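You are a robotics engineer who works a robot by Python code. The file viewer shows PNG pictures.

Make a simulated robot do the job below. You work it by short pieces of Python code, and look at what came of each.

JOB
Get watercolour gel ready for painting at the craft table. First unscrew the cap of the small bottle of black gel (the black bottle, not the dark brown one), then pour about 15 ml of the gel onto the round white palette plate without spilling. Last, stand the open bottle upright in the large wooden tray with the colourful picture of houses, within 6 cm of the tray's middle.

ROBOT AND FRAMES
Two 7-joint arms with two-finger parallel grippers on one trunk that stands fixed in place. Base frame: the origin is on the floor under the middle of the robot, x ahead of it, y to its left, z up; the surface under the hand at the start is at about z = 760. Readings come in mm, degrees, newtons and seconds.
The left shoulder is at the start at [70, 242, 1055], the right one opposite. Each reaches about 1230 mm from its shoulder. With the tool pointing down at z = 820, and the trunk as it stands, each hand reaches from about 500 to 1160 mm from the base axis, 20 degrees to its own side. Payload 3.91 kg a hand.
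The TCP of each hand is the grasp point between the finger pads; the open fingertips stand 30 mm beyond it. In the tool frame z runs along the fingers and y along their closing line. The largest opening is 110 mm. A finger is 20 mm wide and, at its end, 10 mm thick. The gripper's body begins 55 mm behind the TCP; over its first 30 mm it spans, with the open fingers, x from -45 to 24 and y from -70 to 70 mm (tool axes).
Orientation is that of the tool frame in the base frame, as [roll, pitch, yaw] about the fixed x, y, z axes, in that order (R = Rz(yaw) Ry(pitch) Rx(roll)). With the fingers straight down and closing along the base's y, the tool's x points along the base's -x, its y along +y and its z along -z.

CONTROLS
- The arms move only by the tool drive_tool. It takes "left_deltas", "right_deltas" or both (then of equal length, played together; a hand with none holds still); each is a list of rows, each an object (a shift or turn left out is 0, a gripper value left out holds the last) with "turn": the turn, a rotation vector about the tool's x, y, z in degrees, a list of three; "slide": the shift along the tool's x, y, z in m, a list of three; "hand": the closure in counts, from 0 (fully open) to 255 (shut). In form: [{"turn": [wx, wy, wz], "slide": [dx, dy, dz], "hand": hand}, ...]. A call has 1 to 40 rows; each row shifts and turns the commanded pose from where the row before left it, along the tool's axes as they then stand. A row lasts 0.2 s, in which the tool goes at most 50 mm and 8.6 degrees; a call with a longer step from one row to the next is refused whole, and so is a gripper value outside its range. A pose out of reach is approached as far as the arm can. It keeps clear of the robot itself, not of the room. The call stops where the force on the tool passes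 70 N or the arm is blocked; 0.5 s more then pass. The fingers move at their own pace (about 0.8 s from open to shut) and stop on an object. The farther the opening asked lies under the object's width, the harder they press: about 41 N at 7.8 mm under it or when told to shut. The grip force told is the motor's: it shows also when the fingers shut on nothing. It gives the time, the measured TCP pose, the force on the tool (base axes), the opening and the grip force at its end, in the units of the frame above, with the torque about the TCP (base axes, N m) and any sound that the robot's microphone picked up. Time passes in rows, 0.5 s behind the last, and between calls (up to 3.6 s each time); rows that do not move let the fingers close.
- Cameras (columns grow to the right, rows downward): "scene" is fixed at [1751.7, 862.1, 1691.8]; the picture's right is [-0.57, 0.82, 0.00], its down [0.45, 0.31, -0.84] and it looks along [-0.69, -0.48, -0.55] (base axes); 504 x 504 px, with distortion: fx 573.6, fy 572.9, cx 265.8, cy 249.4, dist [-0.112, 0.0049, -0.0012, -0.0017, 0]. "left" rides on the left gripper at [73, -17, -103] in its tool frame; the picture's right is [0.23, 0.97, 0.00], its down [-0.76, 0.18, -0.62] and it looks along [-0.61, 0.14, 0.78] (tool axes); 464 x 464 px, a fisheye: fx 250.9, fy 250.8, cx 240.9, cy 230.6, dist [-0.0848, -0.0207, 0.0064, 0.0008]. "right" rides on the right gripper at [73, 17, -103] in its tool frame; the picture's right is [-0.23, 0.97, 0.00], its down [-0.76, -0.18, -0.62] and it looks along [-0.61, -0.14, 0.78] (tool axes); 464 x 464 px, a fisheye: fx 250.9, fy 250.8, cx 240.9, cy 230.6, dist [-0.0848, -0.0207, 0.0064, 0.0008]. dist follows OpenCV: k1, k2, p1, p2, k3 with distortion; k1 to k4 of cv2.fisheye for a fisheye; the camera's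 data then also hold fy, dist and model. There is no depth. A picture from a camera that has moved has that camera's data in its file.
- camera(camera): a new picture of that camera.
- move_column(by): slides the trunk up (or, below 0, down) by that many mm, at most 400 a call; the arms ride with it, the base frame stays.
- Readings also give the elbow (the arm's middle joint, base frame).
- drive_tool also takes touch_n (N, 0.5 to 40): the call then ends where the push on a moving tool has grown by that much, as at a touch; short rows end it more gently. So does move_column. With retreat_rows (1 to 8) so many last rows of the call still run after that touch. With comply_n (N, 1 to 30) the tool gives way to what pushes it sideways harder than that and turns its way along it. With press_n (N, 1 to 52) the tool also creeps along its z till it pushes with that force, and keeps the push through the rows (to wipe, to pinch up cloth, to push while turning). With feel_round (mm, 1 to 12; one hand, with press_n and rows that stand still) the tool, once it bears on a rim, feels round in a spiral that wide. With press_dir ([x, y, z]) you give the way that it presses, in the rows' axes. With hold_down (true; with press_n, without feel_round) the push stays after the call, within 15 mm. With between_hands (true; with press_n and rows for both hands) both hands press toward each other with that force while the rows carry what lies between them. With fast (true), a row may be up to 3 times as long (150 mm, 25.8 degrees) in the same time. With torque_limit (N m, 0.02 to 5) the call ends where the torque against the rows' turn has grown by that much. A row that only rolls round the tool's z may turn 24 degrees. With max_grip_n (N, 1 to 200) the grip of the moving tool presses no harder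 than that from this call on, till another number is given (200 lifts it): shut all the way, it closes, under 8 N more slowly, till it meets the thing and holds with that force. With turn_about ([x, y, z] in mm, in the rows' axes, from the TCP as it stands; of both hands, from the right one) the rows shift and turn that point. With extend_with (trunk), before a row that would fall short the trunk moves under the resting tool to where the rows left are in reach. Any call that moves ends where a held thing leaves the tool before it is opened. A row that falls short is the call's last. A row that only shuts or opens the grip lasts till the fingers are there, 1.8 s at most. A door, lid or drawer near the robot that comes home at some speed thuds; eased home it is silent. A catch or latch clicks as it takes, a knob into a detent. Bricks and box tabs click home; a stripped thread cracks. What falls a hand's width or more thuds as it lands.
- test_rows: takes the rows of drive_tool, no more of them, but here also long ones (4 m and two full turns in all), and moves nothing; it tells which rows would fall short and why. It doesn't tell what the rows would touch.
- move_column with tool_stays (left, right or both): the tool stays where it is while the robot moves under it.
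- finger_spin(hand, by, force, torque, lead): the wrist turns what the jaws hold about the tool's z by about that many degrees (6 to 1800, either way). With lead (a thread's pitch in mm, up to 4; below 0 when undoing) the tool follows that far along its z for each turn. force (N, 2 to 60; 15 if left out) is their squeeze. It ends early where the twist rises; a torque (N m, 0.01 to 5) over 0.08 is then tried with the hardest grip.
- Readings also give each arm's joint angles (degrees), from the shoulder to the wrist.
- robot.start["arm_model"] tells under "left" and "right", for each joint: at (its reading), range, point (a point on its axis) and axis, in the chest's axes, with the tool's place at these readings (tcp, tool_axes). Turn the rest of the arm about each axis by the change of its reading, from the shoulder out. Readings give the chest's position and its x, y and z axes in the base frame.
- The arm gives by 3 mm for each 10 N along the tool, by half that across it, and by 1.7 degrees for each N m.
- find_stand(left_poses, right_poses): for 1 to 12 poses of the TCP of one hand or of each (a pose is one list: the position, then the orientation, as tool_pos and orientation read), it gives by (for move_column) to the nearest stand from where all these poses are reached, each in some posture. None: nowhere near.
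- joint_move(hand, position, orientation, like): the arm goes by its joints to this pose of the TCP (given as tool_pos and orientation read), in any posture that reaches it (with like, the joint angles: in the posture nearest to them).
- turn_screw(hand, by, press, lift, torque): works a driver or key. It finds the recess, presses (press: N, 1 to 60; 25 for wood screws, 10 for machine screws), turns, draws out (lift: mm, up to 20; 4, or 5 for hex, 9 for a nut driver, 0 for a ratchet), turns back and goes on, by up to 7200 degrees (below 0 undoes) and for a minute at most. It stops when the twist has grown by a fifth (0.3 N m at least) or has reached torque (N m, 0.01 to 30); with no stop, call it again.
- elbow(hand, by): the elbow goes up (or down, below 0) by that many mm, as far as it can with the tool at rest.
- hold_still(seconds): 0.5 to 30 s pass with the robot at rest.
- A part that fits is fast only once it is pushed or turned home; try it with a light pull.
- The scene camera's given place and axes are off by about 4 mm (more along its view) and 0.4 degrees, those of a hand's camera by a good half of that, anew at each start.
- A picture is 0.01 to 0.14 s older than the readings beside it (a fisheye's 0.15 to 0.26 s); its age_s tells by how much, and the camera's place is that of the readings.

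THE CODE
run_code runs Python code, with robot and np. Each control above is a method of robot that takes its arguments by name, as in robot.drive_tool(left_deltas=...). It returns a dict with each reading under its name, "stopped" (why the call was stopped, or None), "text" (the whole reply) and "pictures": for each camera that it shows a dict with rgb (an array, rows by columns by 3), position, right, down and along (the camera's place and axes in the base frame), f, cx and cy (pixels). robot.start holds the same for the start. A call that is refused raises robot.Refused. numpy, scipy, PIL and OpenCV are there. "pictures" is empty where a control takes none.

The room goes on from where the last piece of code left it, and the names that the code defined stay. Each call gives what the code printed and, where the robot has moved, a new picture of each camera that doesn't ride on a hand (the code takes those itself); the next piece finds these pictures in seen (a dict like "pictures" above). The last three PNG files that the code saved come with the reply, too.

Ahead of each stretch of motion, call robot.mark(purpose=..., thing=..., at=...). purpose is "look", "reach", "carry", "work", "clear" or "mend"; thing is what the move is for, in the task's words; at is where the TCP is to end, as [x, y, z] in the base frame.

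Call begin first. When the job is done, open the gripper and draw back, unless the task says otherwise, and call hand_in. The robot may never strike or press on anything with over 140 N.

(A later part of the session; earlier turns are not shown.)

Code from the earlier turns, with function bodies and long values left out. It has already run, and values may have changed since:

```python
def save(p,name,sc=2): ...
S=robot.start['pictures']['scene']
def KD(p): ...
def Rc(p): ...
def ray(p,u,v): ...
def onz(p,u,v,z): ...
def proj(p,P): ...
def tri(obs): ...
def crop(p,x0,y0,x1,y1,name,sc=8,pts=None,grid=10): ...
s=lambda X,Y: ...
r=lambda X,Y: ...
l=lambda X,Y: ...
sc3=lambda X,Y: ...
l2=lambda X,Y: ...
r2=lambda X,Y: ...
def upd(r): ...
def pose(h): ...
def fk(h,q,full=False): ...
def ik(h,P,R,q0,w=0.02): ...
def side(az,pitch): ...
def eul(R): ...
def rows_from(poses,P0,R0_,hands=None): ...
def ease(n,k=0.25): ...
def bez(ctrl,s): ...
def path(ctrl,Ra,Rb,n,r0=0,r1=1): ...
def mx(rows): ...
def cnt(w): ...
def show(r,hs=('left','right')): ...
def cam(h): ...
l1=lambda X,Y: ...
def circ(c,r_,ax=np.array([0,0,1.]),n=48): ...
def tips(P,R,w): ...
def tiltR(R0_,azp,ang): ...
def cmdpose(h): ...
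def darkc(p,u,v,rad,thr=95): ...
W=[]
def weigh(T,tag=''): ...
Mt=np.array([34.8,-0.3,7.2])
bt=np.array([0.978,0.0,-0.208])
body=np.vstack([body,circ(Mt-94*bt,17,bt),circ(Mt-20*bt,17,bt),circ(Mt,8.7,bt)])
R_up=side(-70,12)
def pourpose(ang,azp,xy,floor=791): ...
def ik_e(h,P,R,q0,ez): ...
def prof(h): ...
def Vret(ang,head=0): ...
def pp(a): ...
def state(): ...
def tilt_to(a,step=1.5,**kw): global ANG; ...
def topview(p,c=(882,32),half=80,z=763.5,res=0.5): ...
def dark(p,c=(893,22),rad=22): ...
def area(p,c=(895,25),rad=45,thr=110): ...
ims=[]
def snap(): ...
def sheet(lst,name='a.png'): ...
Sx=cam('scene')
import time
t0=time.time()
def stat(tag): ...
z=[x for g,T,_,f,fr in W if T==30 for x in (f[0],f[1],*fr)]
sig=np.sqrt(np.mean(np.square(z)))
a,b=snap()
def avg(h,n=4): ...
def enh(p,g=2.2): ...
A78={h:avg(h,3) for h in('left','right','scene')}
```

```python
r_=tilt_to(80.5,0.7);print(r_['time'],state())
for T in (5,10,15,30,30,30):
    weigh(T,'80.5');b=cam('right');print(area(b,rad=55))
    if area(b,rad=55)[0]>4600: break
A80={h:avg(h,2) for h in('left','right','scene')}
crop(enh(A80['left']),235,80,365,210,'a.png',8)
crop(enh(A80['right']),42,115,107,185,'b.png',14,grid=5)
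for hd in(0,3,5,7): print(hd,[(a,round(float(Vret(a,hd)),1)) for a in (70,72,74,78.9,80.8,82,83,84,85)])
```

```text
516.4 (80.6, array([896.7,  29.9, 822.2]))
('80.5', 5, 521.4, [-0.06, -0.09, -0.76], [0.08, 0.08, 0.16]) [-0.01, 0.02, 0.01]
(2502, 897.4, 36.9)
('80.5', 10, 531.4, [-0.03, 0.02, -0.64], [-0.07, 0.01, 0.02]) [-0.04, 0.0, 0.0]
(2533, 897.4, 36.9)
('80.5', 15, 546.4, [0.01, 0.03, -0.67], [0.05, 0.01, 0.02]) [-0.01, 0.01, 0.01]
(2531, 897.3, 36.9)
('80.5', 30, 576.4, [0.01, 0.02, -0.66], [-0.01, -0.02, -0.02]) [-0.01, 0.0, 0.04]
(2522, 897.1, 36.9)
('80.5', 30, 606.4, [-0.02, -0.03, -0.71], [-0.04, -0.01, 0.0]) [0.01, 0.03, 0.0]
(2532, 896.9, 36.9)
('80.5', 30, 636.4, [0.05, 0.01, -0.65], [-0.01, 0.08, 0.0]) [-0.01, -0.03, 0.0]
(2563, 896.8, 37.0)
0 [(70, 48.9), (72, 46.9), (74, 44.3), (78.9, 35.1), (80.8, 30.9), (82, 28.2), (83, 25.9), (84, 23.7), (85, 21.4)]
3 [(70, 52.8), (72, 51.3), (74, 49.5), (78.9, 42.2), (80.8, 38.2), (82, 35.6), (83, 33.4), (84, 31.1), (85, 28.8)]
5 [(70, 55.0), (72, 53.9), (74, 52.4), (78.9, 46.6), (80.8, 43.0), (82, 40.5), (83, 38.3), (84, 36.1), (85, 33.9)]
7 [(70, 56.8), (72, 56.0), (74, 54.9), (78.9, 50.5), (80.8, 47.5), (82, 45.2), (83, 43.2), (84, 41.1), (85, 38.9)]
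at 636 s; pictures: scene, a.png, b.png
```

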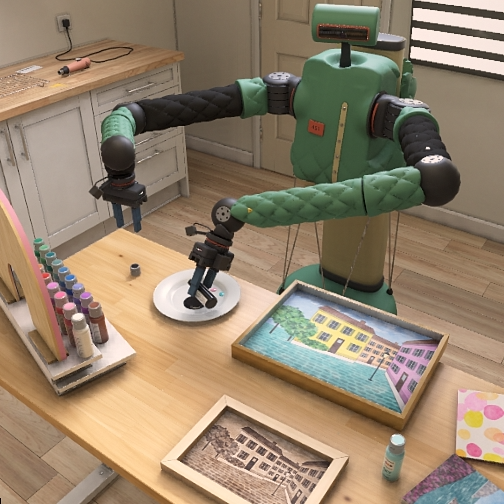

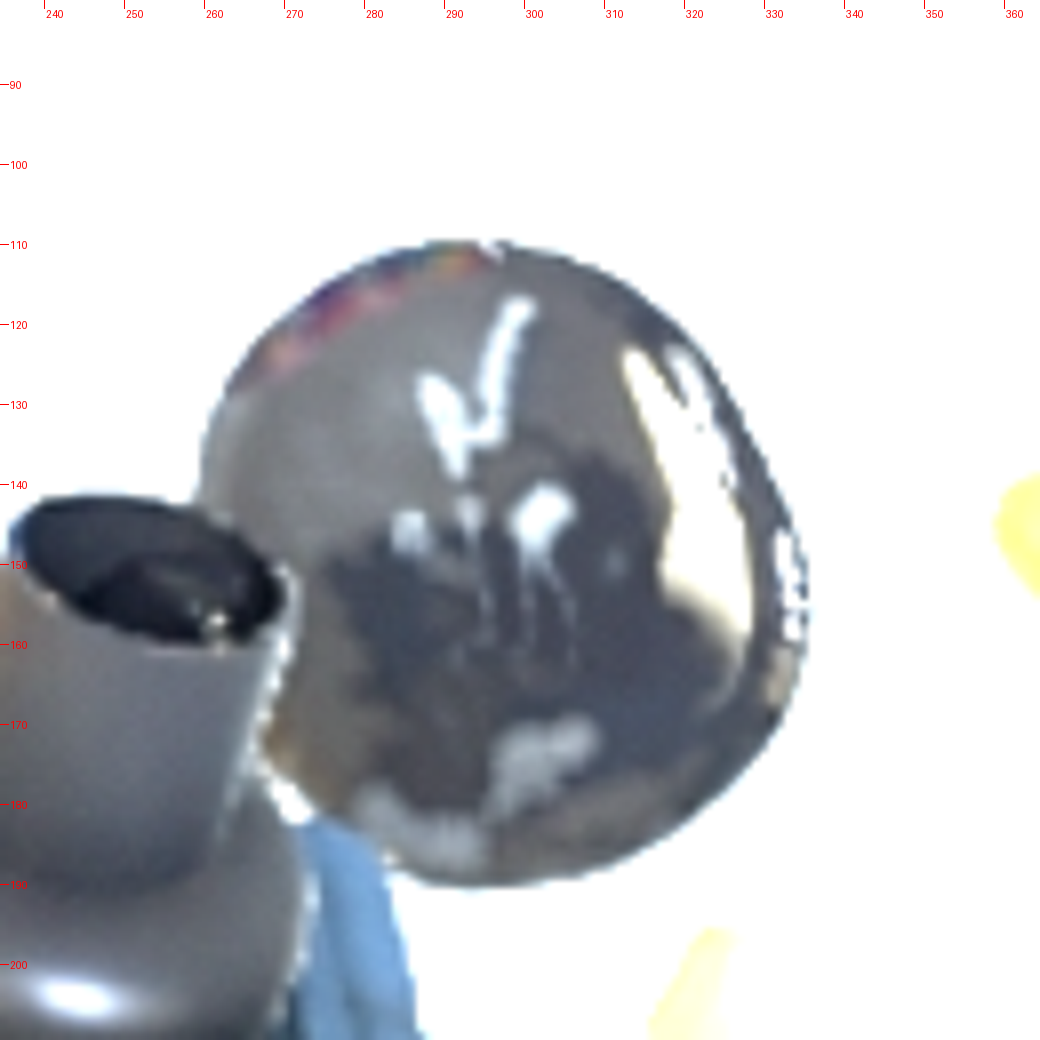

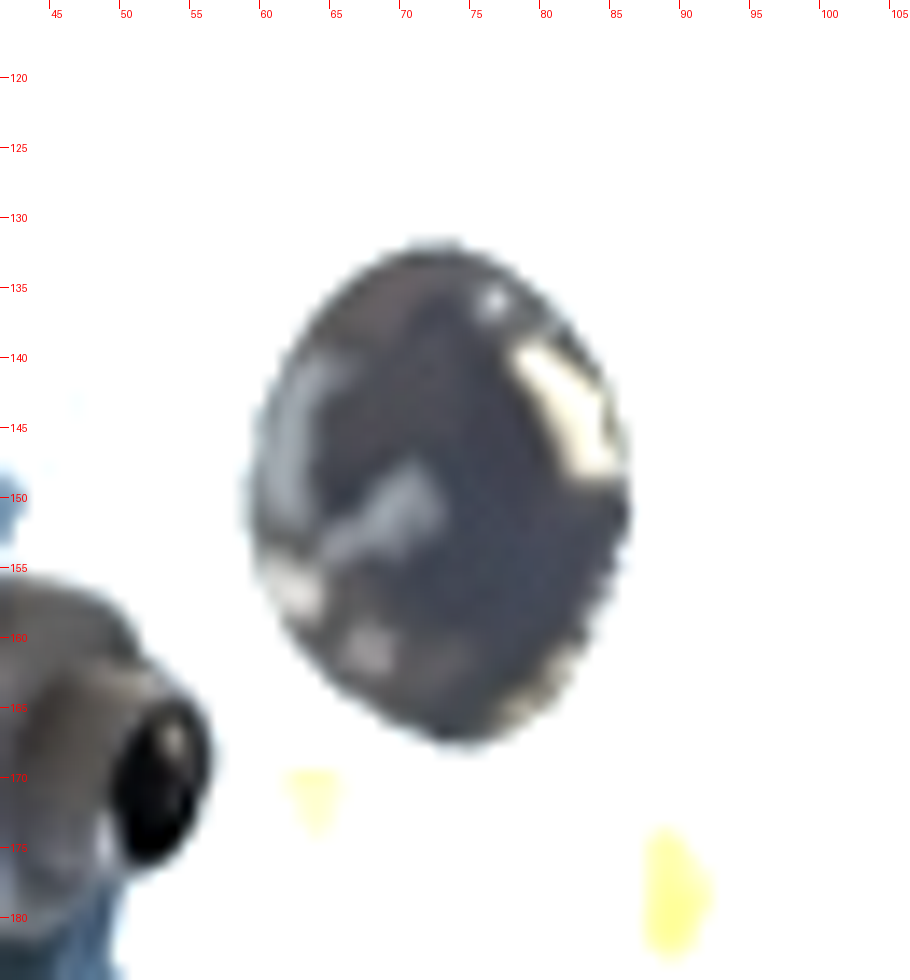

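```python
r_=tilt_to(82,1.5);print(r_['time'],state())
a,b=snap();print(area(b,rad=55))
for T in (3,3):
    weigh(T,'82');a,b=snap();print(area(b,rad=55))
    if area(b,rad=55)[0]>4600: break
if 2700<area(b,rad=55)[0]<3900:
    for T in (10,15,15,15):
        weigh(T,'82');a,b=snap();print(area(b,rad=55))
        if area(b,rad=55)[0]>4600: break
sheet(ims[-3:])
```

```text
637.5 (82.1, array([895.9,  30.2, 822.6]))
(2780, 897.2, 35.9)
('82', 3, 641.9, [0.07, 0.02, -0.61], [0.05, -0.02, -0.07]) [0.0, -0.01, -0.03]
(3038, 896.6, 35.1)
('82', 3, 646.4, [-0.15, 0.04, -0.5], [-0.06, -0.07, 0.04]) [-0.02, 0.0, -0.01]
(3217, 896.4, 34.8)
('82', 10, 657.8, [0.03, -0.13, -0.43], [0.04, 0.03, 0.07]) [-0.01, 0.04, 0.05]
(3445, 896.7, 34.4)
('82', 15, 674.2, [0.0, 0.01, -0.44], [-0.05, 0.04, 0.01]) [-0.01, -0.01, -0.01]
(3609, 896.3, 34.0)
('82', 15, 689.2, [0.02, 0.0, -0.17], [0.06, -0.04, 0.0]) [0.0, 0.03, 0.04]
(3612, 896.2, 34.0)
('82', 15, 704.2, [0.0, 0.0, -0.11], [0.01, 0.0, -0.03]) [0.02, 0.01, -0.01]
(3524, 896.3, 34.2)
at 704 s; pictures: scene, a.png
```

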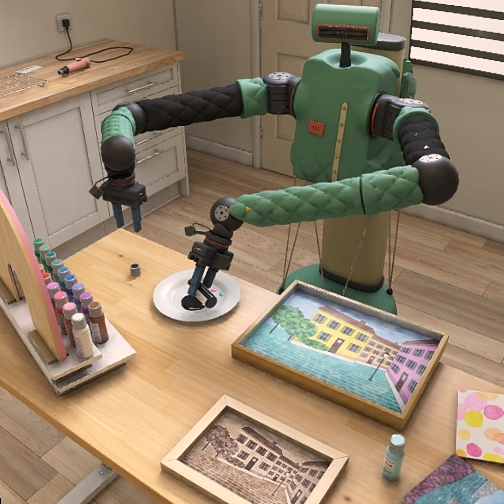

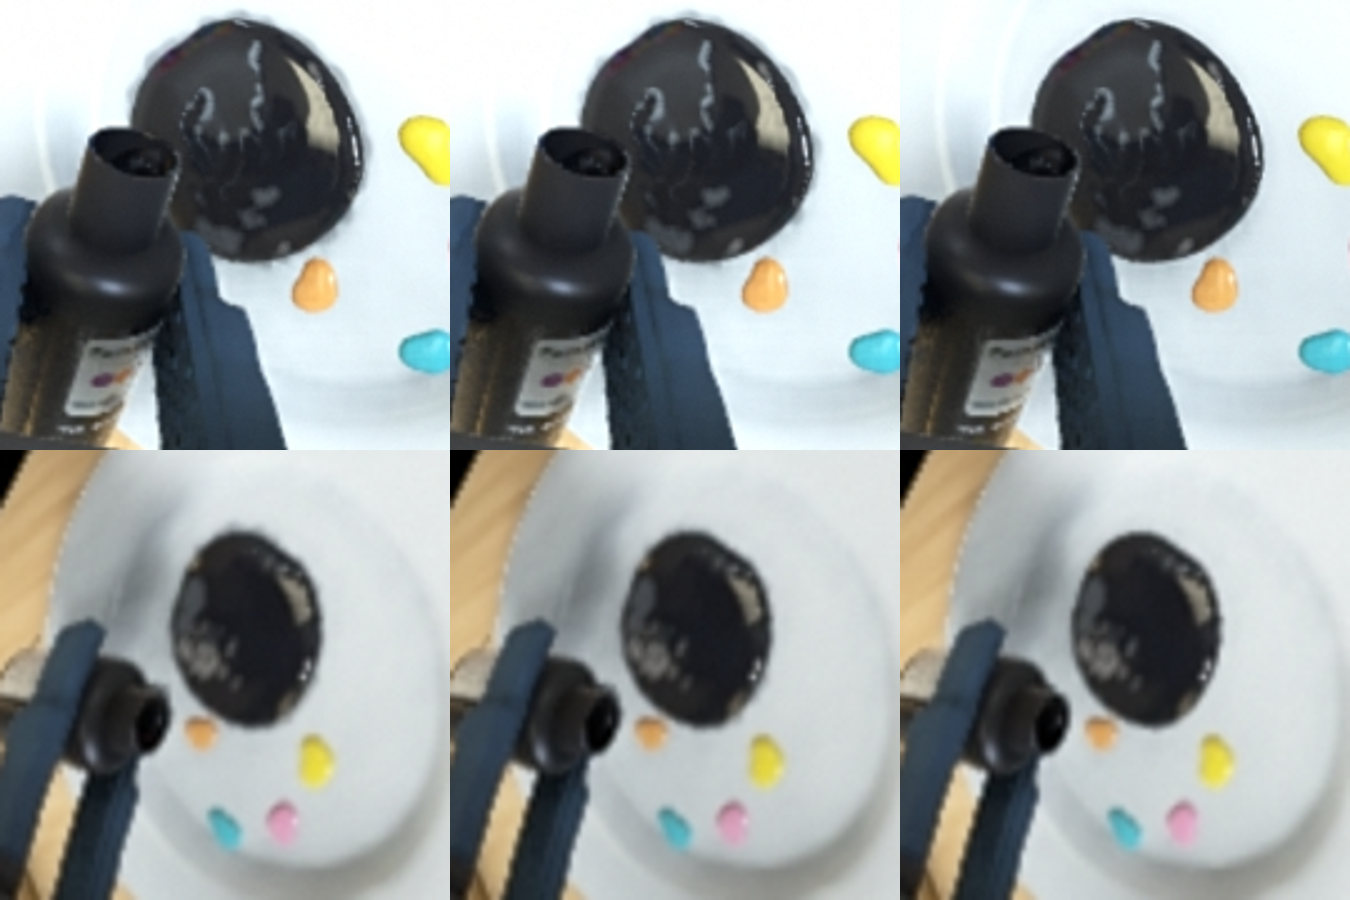

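```python
weigh(30,'82s')
A82={h:avg(h,2) for h in('left','right','scene')}
u8=lambda p:{**p,'rgb':np.clip(p['rgb'],0,255).astype(np.uint8)}
crop(enh(A82['left']),235,80,365,210,'a.png',8)
crop(u8(A82['right']),0,70,170,270,'b.png',6)
crop(u8(A82['scene']),140,220,280,350,'c.png',8)
P,R=pose('left');print('lowest',(body@R.T+P)[:,2].min(),state())
```

```text
('82s', 30, 734.2, [0.02, -0.01, -0.08], [0.04, 0.0, -0.03]) [-0.03, 0.02, 0.03]
lowest 789.3379735800391 (82.1, array([895.9,  30.1, 822.8]))
at 734 s; pictures: scene, a.png, b.png, c.png
```

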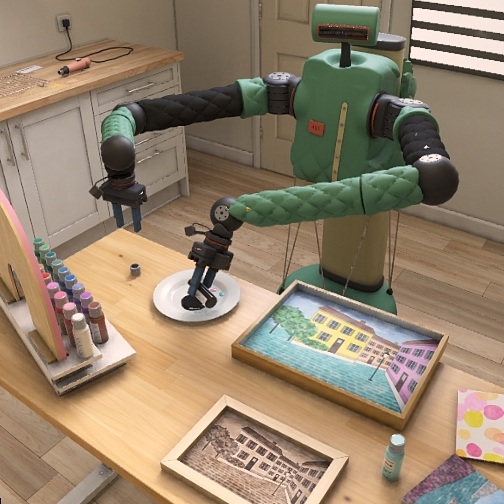

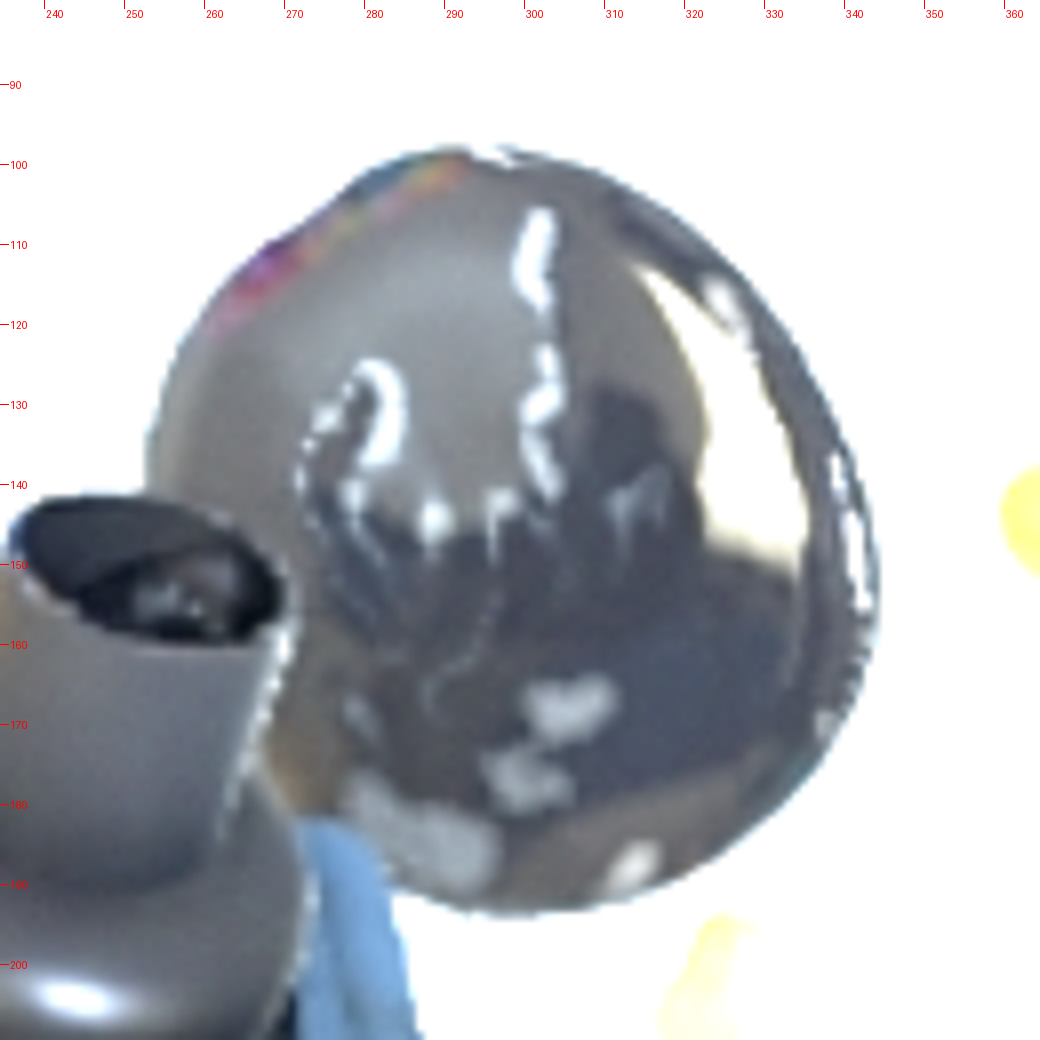

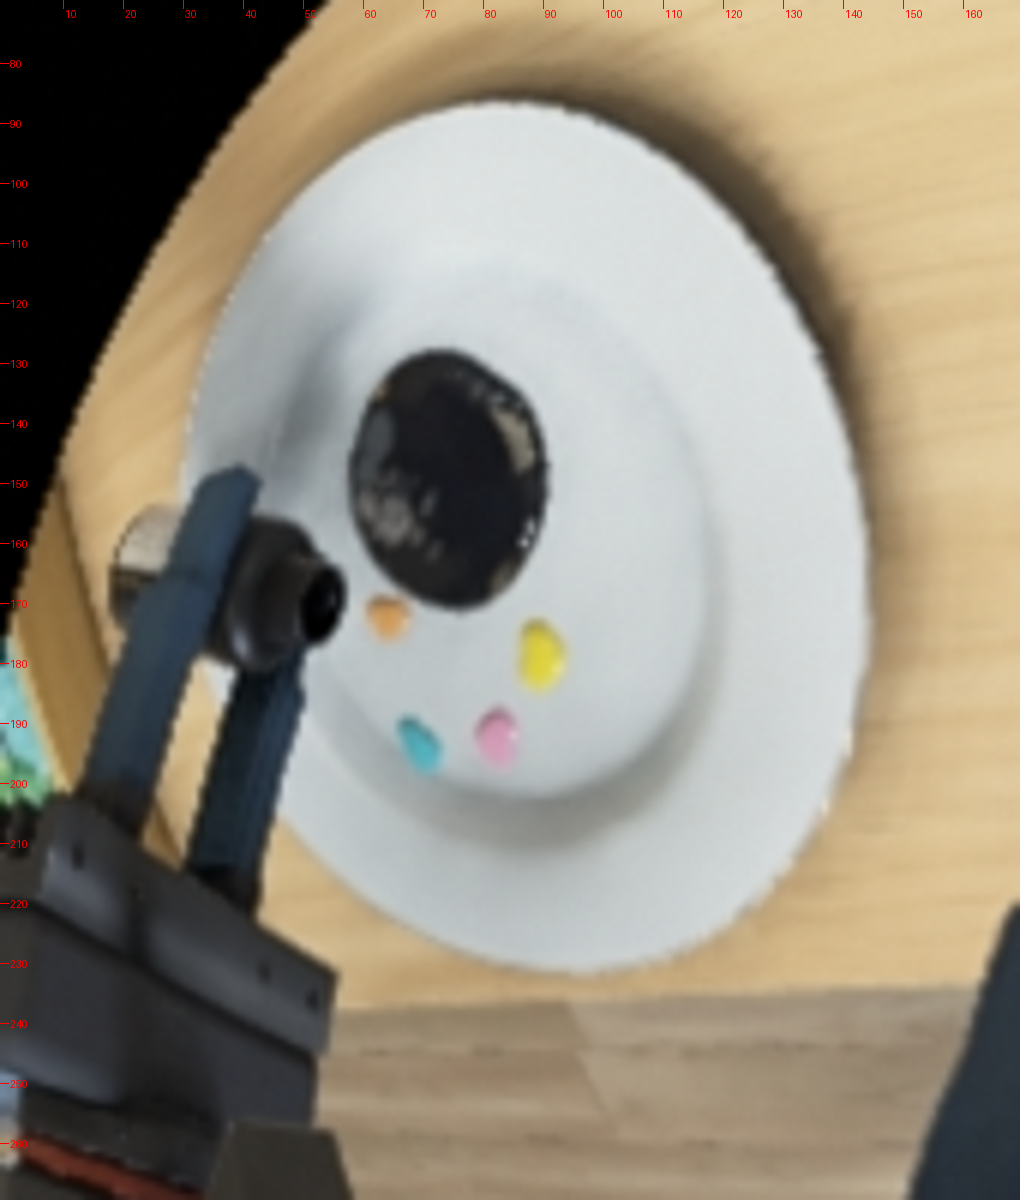

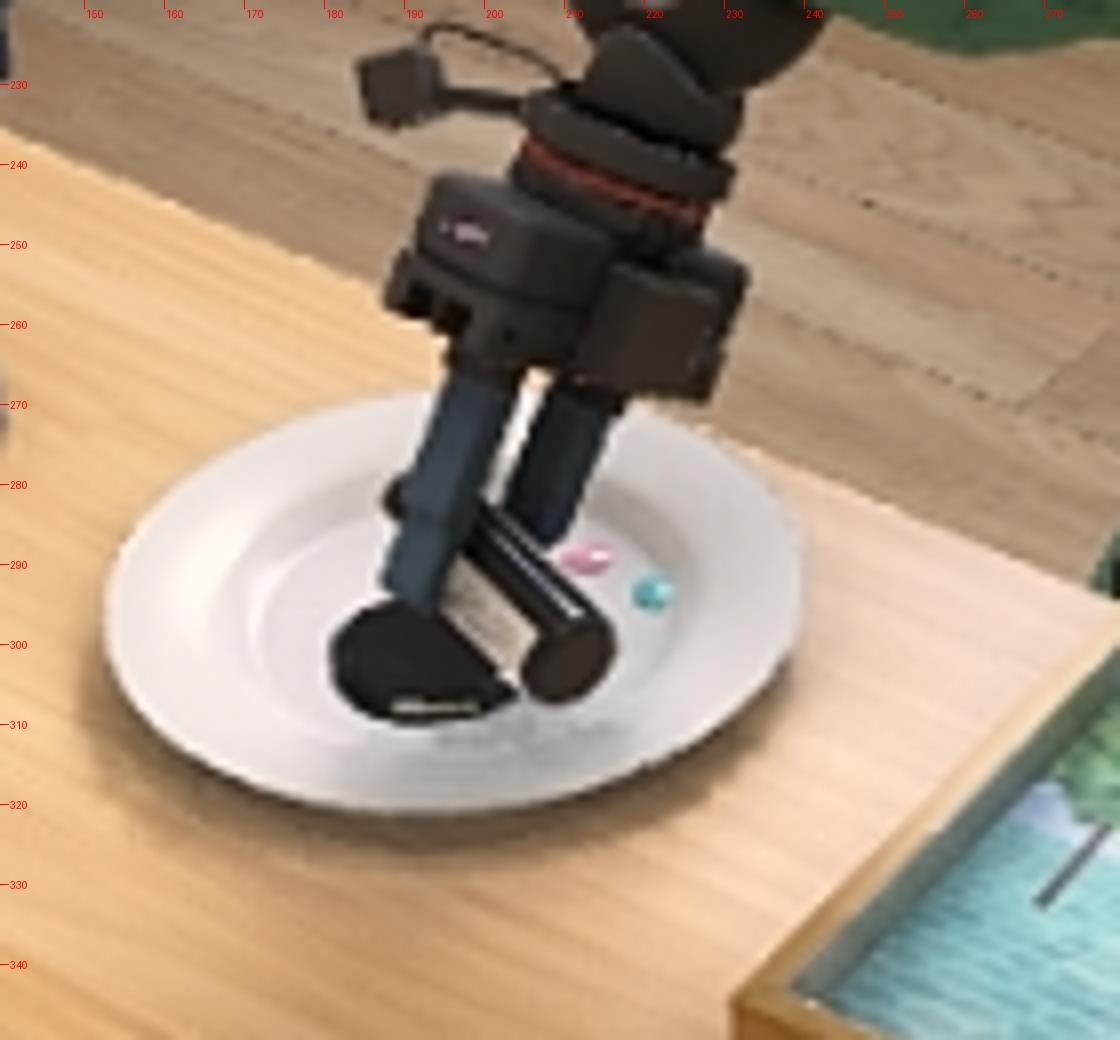

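```python
P0,R0_,_=pp(82)
ps=[]
for x in ease(14,.2):
    a=82*(1-x);Pt,Rt,_=pp(a);ps.append((Pt+np.array([0,0,35*x]),Rt))
rows=rows_from(ps,P0,R0_);print(mx(rows))
robot.mark(purpose='work',thing='end the pour: right the bottle over the palette plate',at=ps[-1][0].round().tolist())
show(robot.drive_tool(left_deltas=rows),['left']);Pup=ps[-1][0];print(state())
for T in (5,5,5,5,10,15,15,30): weigh(T,'up')
a,b=snap();print(area(b,rad=55));save(a,'l.png');crop(b,0,70,170,270,'b.png',5)
```

```text
(np.float64(8.662939175832507), np.float64(6.823838309401867))
t 738.0 stopped None
left tool_pos=[890.5, 43.0, 885.9] orientation=[-178.0, -77.9, -71.5] contact_force=[-0.9, -0.3, 0.3] torque=[0.0, 0.0, -0.03] gripper_width=29.5 finger_force=40.5 joint angles=[67.5, 41.8, -70.8, 95.6, 121.9, -25.5, 129.8] elbow=[469.1, 577.5, 898.9]
(1.0, array([895.6,  29.6, 918.4]))
('up', 5, 743.4, [0.19, -0.13, -0.56], [0.06, 0.06, 0.01]) [-0.02, 0.04, 0.02]
('up', 5, 748.4, [0.07, -0.17, -0.52], [-0.16, -0.11, -0.01]) [0.03, -0.03, -0.04]
('up', 5, 753.4, [0.08, -0.07, -0.44], [-0.06, 0.01, 0.05]) [-0.01, -0.03, 0.01]
('up', 5, 758.4, [-0.05, -0.03, -0.41], [-0.04, -0.08, -0.05]) [0.01, -0.01, -0.01]
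('up', 10, 768.4, [-0.01, 0.07, -0.46], [-0.02, 0.05, 0.05]) [0.01, 0.0, 0.03]
('up', 15, 783.4, [0.0, 0.09, -0.4], [-0.03, 0.05, -0.03]) [0.0, 0.03, 0.01]
('up', 15, 798.4, [-0.07, 0.01, -0.49], [-0.01, 0.05, 0.03]) [-0.02, 0.06, 0.01]
('up', 30, 828.4, [-0.07, 0.02, -0.49], [0.03, -0.03, 0.01]) [-0.02, -0.01, -0.03]
(4011, 897.6, 34.3)
at 828 s; pictures: scene, l.png, b.png
```

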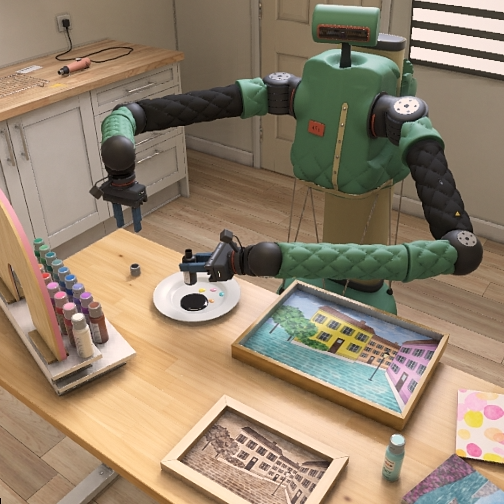

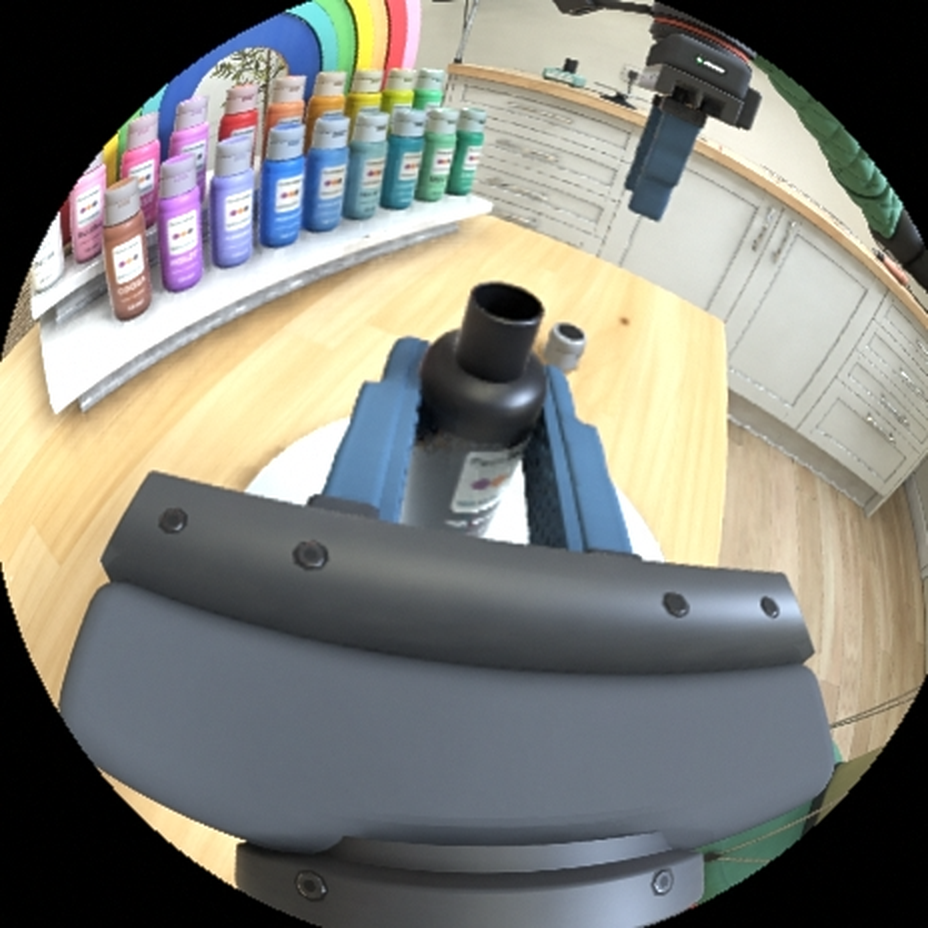

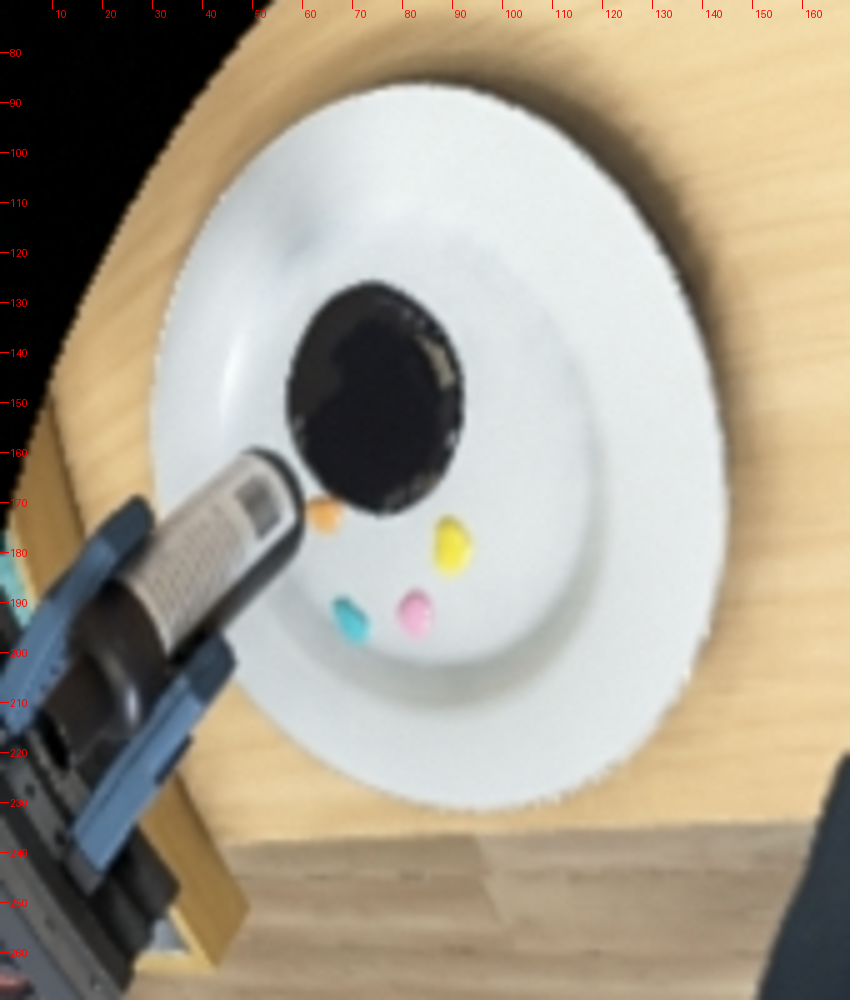

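```python
print('teal bottle',onz(S,395,474,760).round(0))
TC=np.array([843.,441.])
base_t=Mt-94*bt
Pend=np.array([TC[0],TC[1],790.])-R_up@base_t
ps=path([Pup,Pup+[-10,120,25],Pend+[5,-40,90],Pend],R_up,R_up,20)
rows=rows_from(ps,Pup,R_up);print(mx(rows),Pend);print(np.array([p+R_up@base_t for p,_ in ps]).round(0)[::2])
t=robot.test_rows(left_deltas=rows_from(ps+[(Pend-[0,0,25],R_up)],Pup,R_up));print(t['text'])
if 'every row' in t['text']:
    robot.mark(purpose='carry',thing='open bottle of black gel, to the large wooden tray',at=(Pend-[0,0,15]).round().tolist())
    show(robot.drive_tool(left_deltas=rows),['left']);print(state())
    a=cam('left');save(a,'l.png');Sx=cam('scene');crop(Sx,220,250,470,440,'c.png',5,proj(Sx,[[843,441,775],[843,441,790]]))
```

```text
teal bottle [1080.  689.  760.]
(np.float64(31.222865909304975), np.float64(4.703771096932065e-15)) [837.83096847 454.32465608 851.44558228]
[[895.  35. 827.]
 [892.  63. 832.]
 [887. 114. 840.]
 [879. 174. 847.]
 [871. 236. 851.]
 [863. 296. 850.]
 [856. 351. 844.]
 [849. 396. 830.]
 [845. 427. 809.]
 [843. 440. 793.]]
every row is in reach
t 832.6 stopped None
left tool_pos=[836.4, 451.9, 848.6] orientation=[-177.9, -78.0, -71.8] contact_force=[-0.1, -0.2, -0.8] torque=[0.01, 0.0, -0.02] gripper_width=29.5 finger_force=40.8 joint angles=[46.1, 64.9, -46.6, 87.2, 147.3, -55.3, 99.1] elbow=[269.8, 720.4, 893.8]
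(1.0, array([841.4, 438.5, 881.1]))
at 833 s; pictures: scene, l.png, c.png
```

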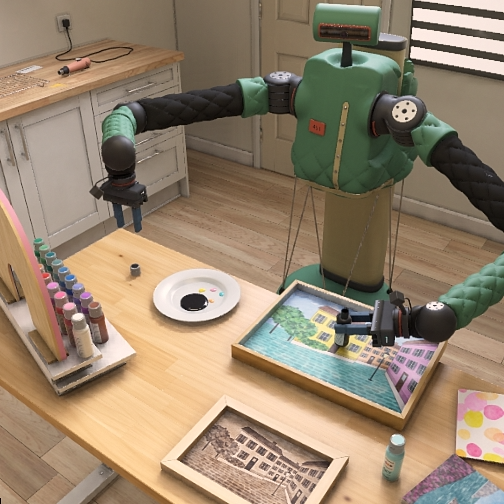

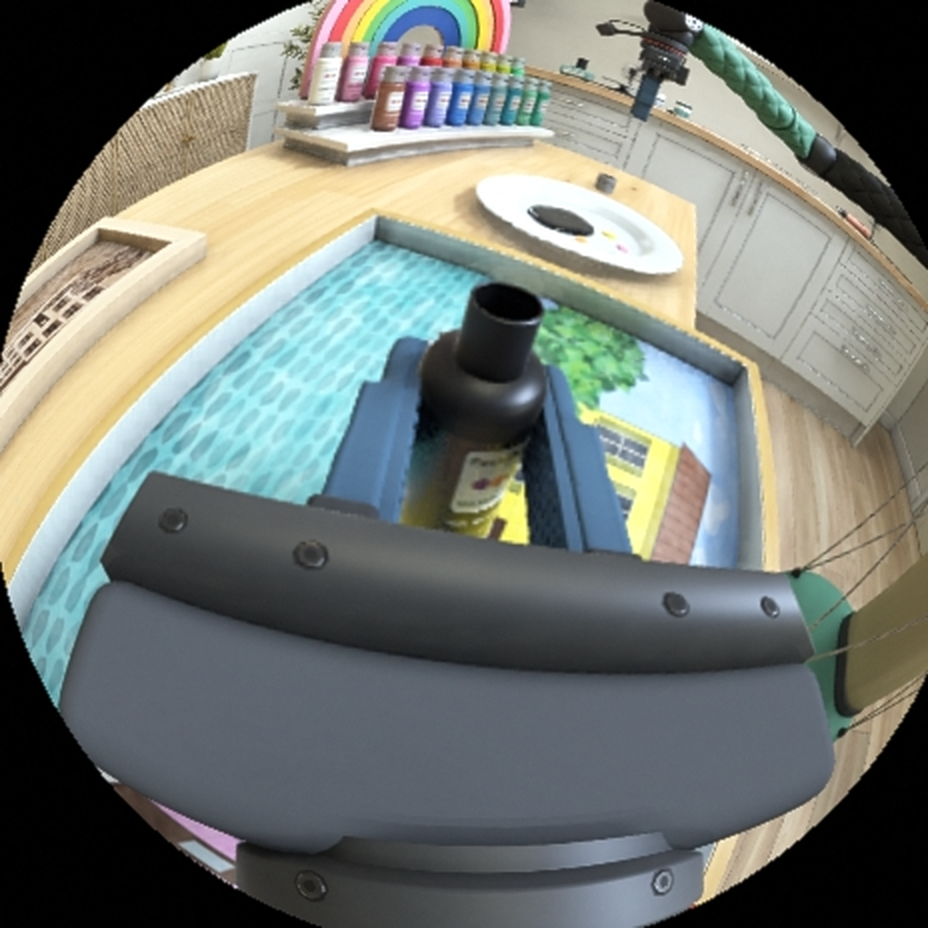

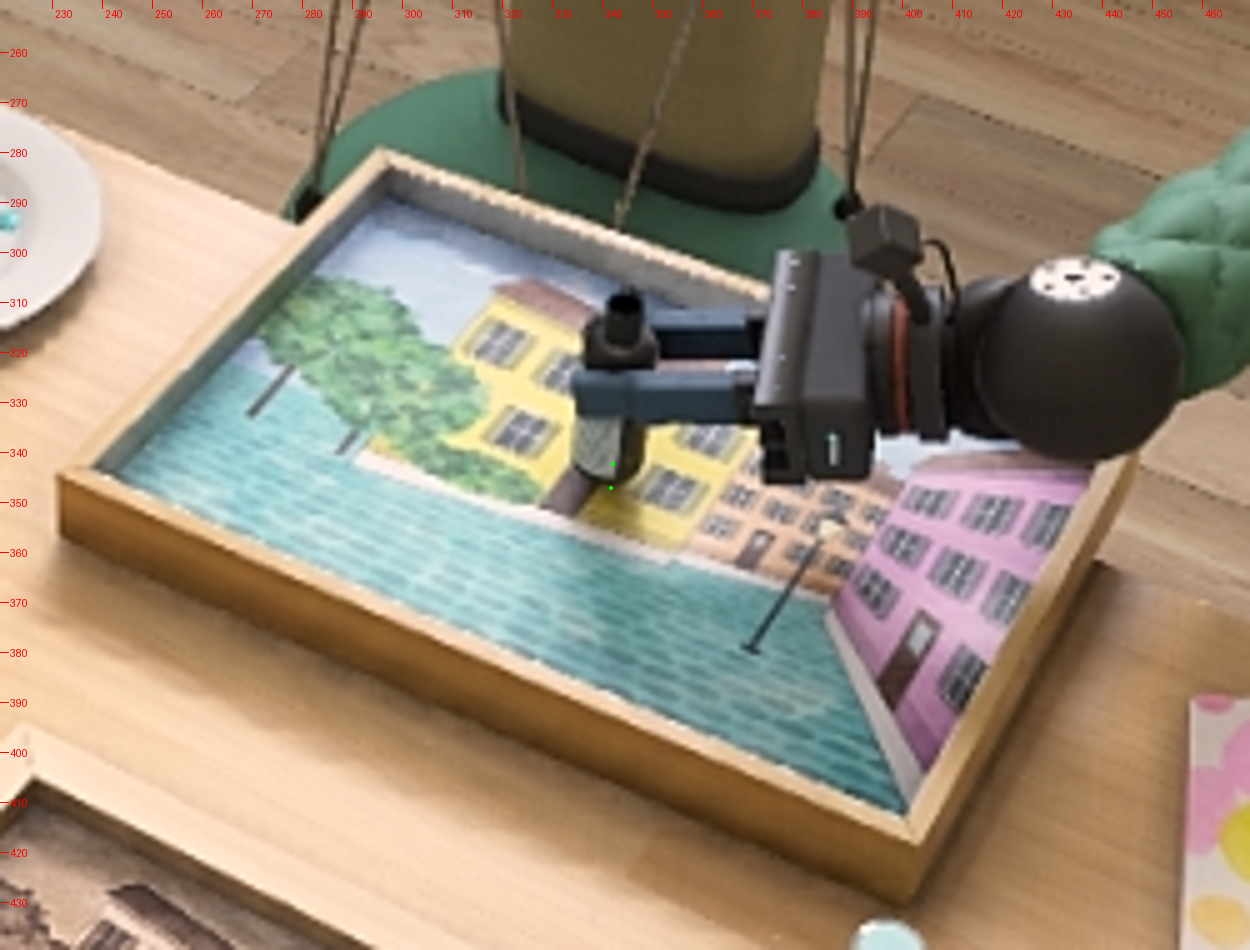

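```python
weigh(20,'tray')
d=(R_up.T@np.array([0,0,-1.]))/1000
r_=robot.drive_tool(left_deltas=[{'slide':(d*3).tolist()}]*2+[{'slide':(d*1.5).tolist()}]*14,touch_n=2.5);show(r_,['left']);print(state())
P,R=pose('left');print('base',P+R@base_t)
a=cam('left');Sx=cam('scene');crop(Sx,300,280,470,400,'c.png',7)
```

```text
('tray', 20, 853.2, [0.02, 0.01, -0.52], [0.0, 0.07, 0.01]) [-0.01, 0.0, -0.01]
t 855.1 stopped stopped in row 7 (left hand): the force on the tool changed by as much as was asked; the commanded pose now lies on the row's line, as far along as the tool got
left tool_pos=[836.4, 451.6, 840.0] orientation=[-177.9, -78.0, -71.7] contact_force=[0.2, 0.2, 0.6] torque=[0.0, 0.0, 0.02] gripper_width=29.5 finger_force=41.1 joint angles=[45.5, 64.6, -46.4, 86.7, 147.3, -55.4, 98.4] elbow=[270.4, 720.1, 893.3]
(1.0, array([841.4, 438.2, 872.5]))
base [842.09309282 438.46249852 778.56043883]
at 856 s; pictures: scene, c.png
```

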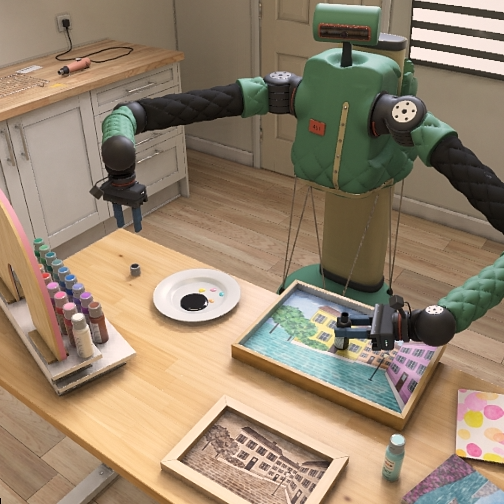

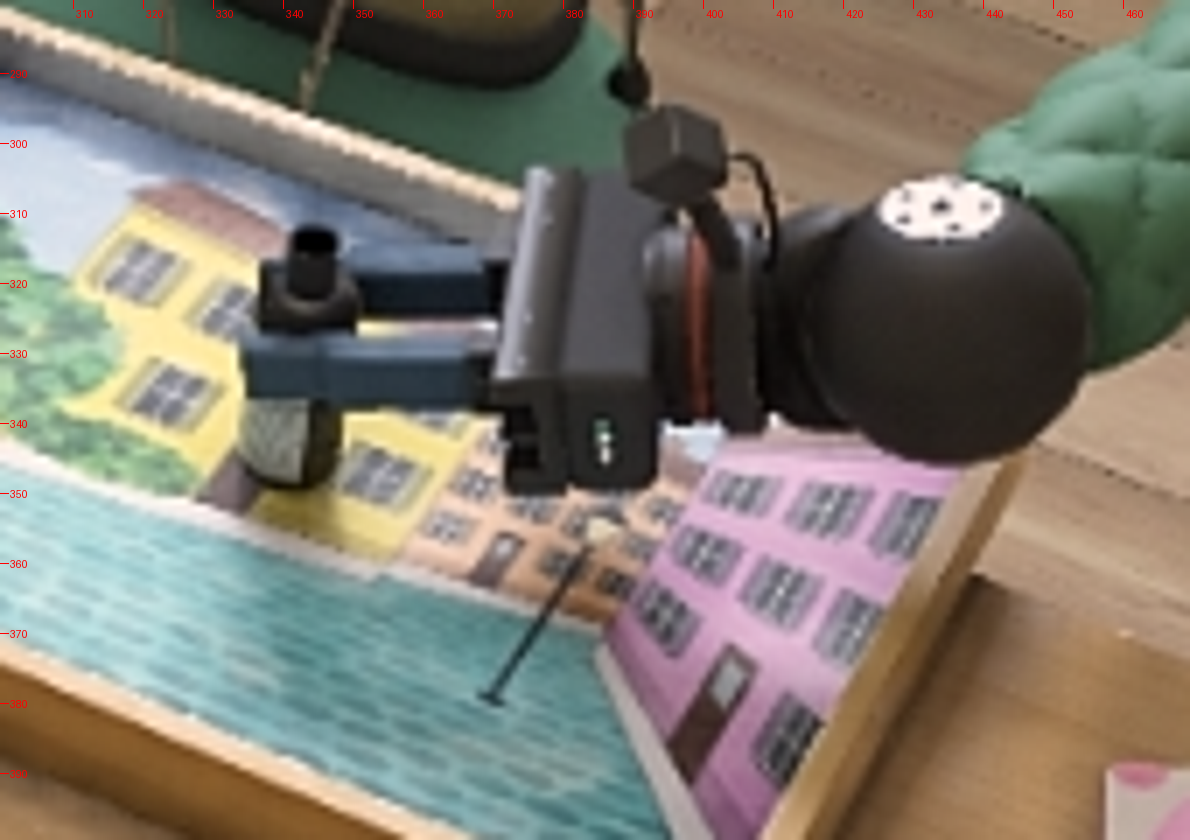

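```python
P,R=pose('left')
zb=np.array([np.cos(np.radians(-70)),np.sin(np.radians(-70)),0])
E=P-110*zb+[0,0,100]
robot.mark(purpose='clear',thing='open bottle of black gel',at=E.round().tolist())
ps=path([P,P-75*R[:,2],E],R,R,9)
rows=[{'hand':cnt(38)},{'hand':cnt(60)}]+rows_from(ps,P,R,[cnt(60+50*(i+1)/9) for i in range(9)])
print(mx(rows[2:]))
show(robot.drive_tool(left_deltas=rows))
a=cam('left');Sx=cam('scene');b=cam('right');save(a,'l.png');save(Sx,'s.png',3);save(b,'r.png')
```

```text
(np.float64(22.13174798122418), np.float64(8.980855917880123e-15))
t 858.5 stopped None
left tool_pos=[799.4, 554.2, 937.5] orientation=[-179.4, -78.1, -70.5] contact_force=[0.0, 0.5, 0.3] torque=[0.02, 0.02, -0.01] gripper_width=109.7 finger_force=0.1 joint angles=[45.8, 71.6, -39.6, 84.8, 150.4, -65.4, 102.1] elbow=[228.7, 749.7, 941.9]
right tool_pos=[879.8, -193.3, 929.3] orientation=[-179.9, 0.0, 10.2] contact_force=[-0.2, -0.7, 0.4] torque=[0.01, 0.0, -0.01] gripper_width=46.5 finger_force=0.1 joint angles=[86.6, 37.6, -77.1, 87.3, 86.5, -100.2, -141.1] elbow=[519.6, -543.1, 1035.2]
at 859 s; pictures: scene, l.png, s.png, r.png
```

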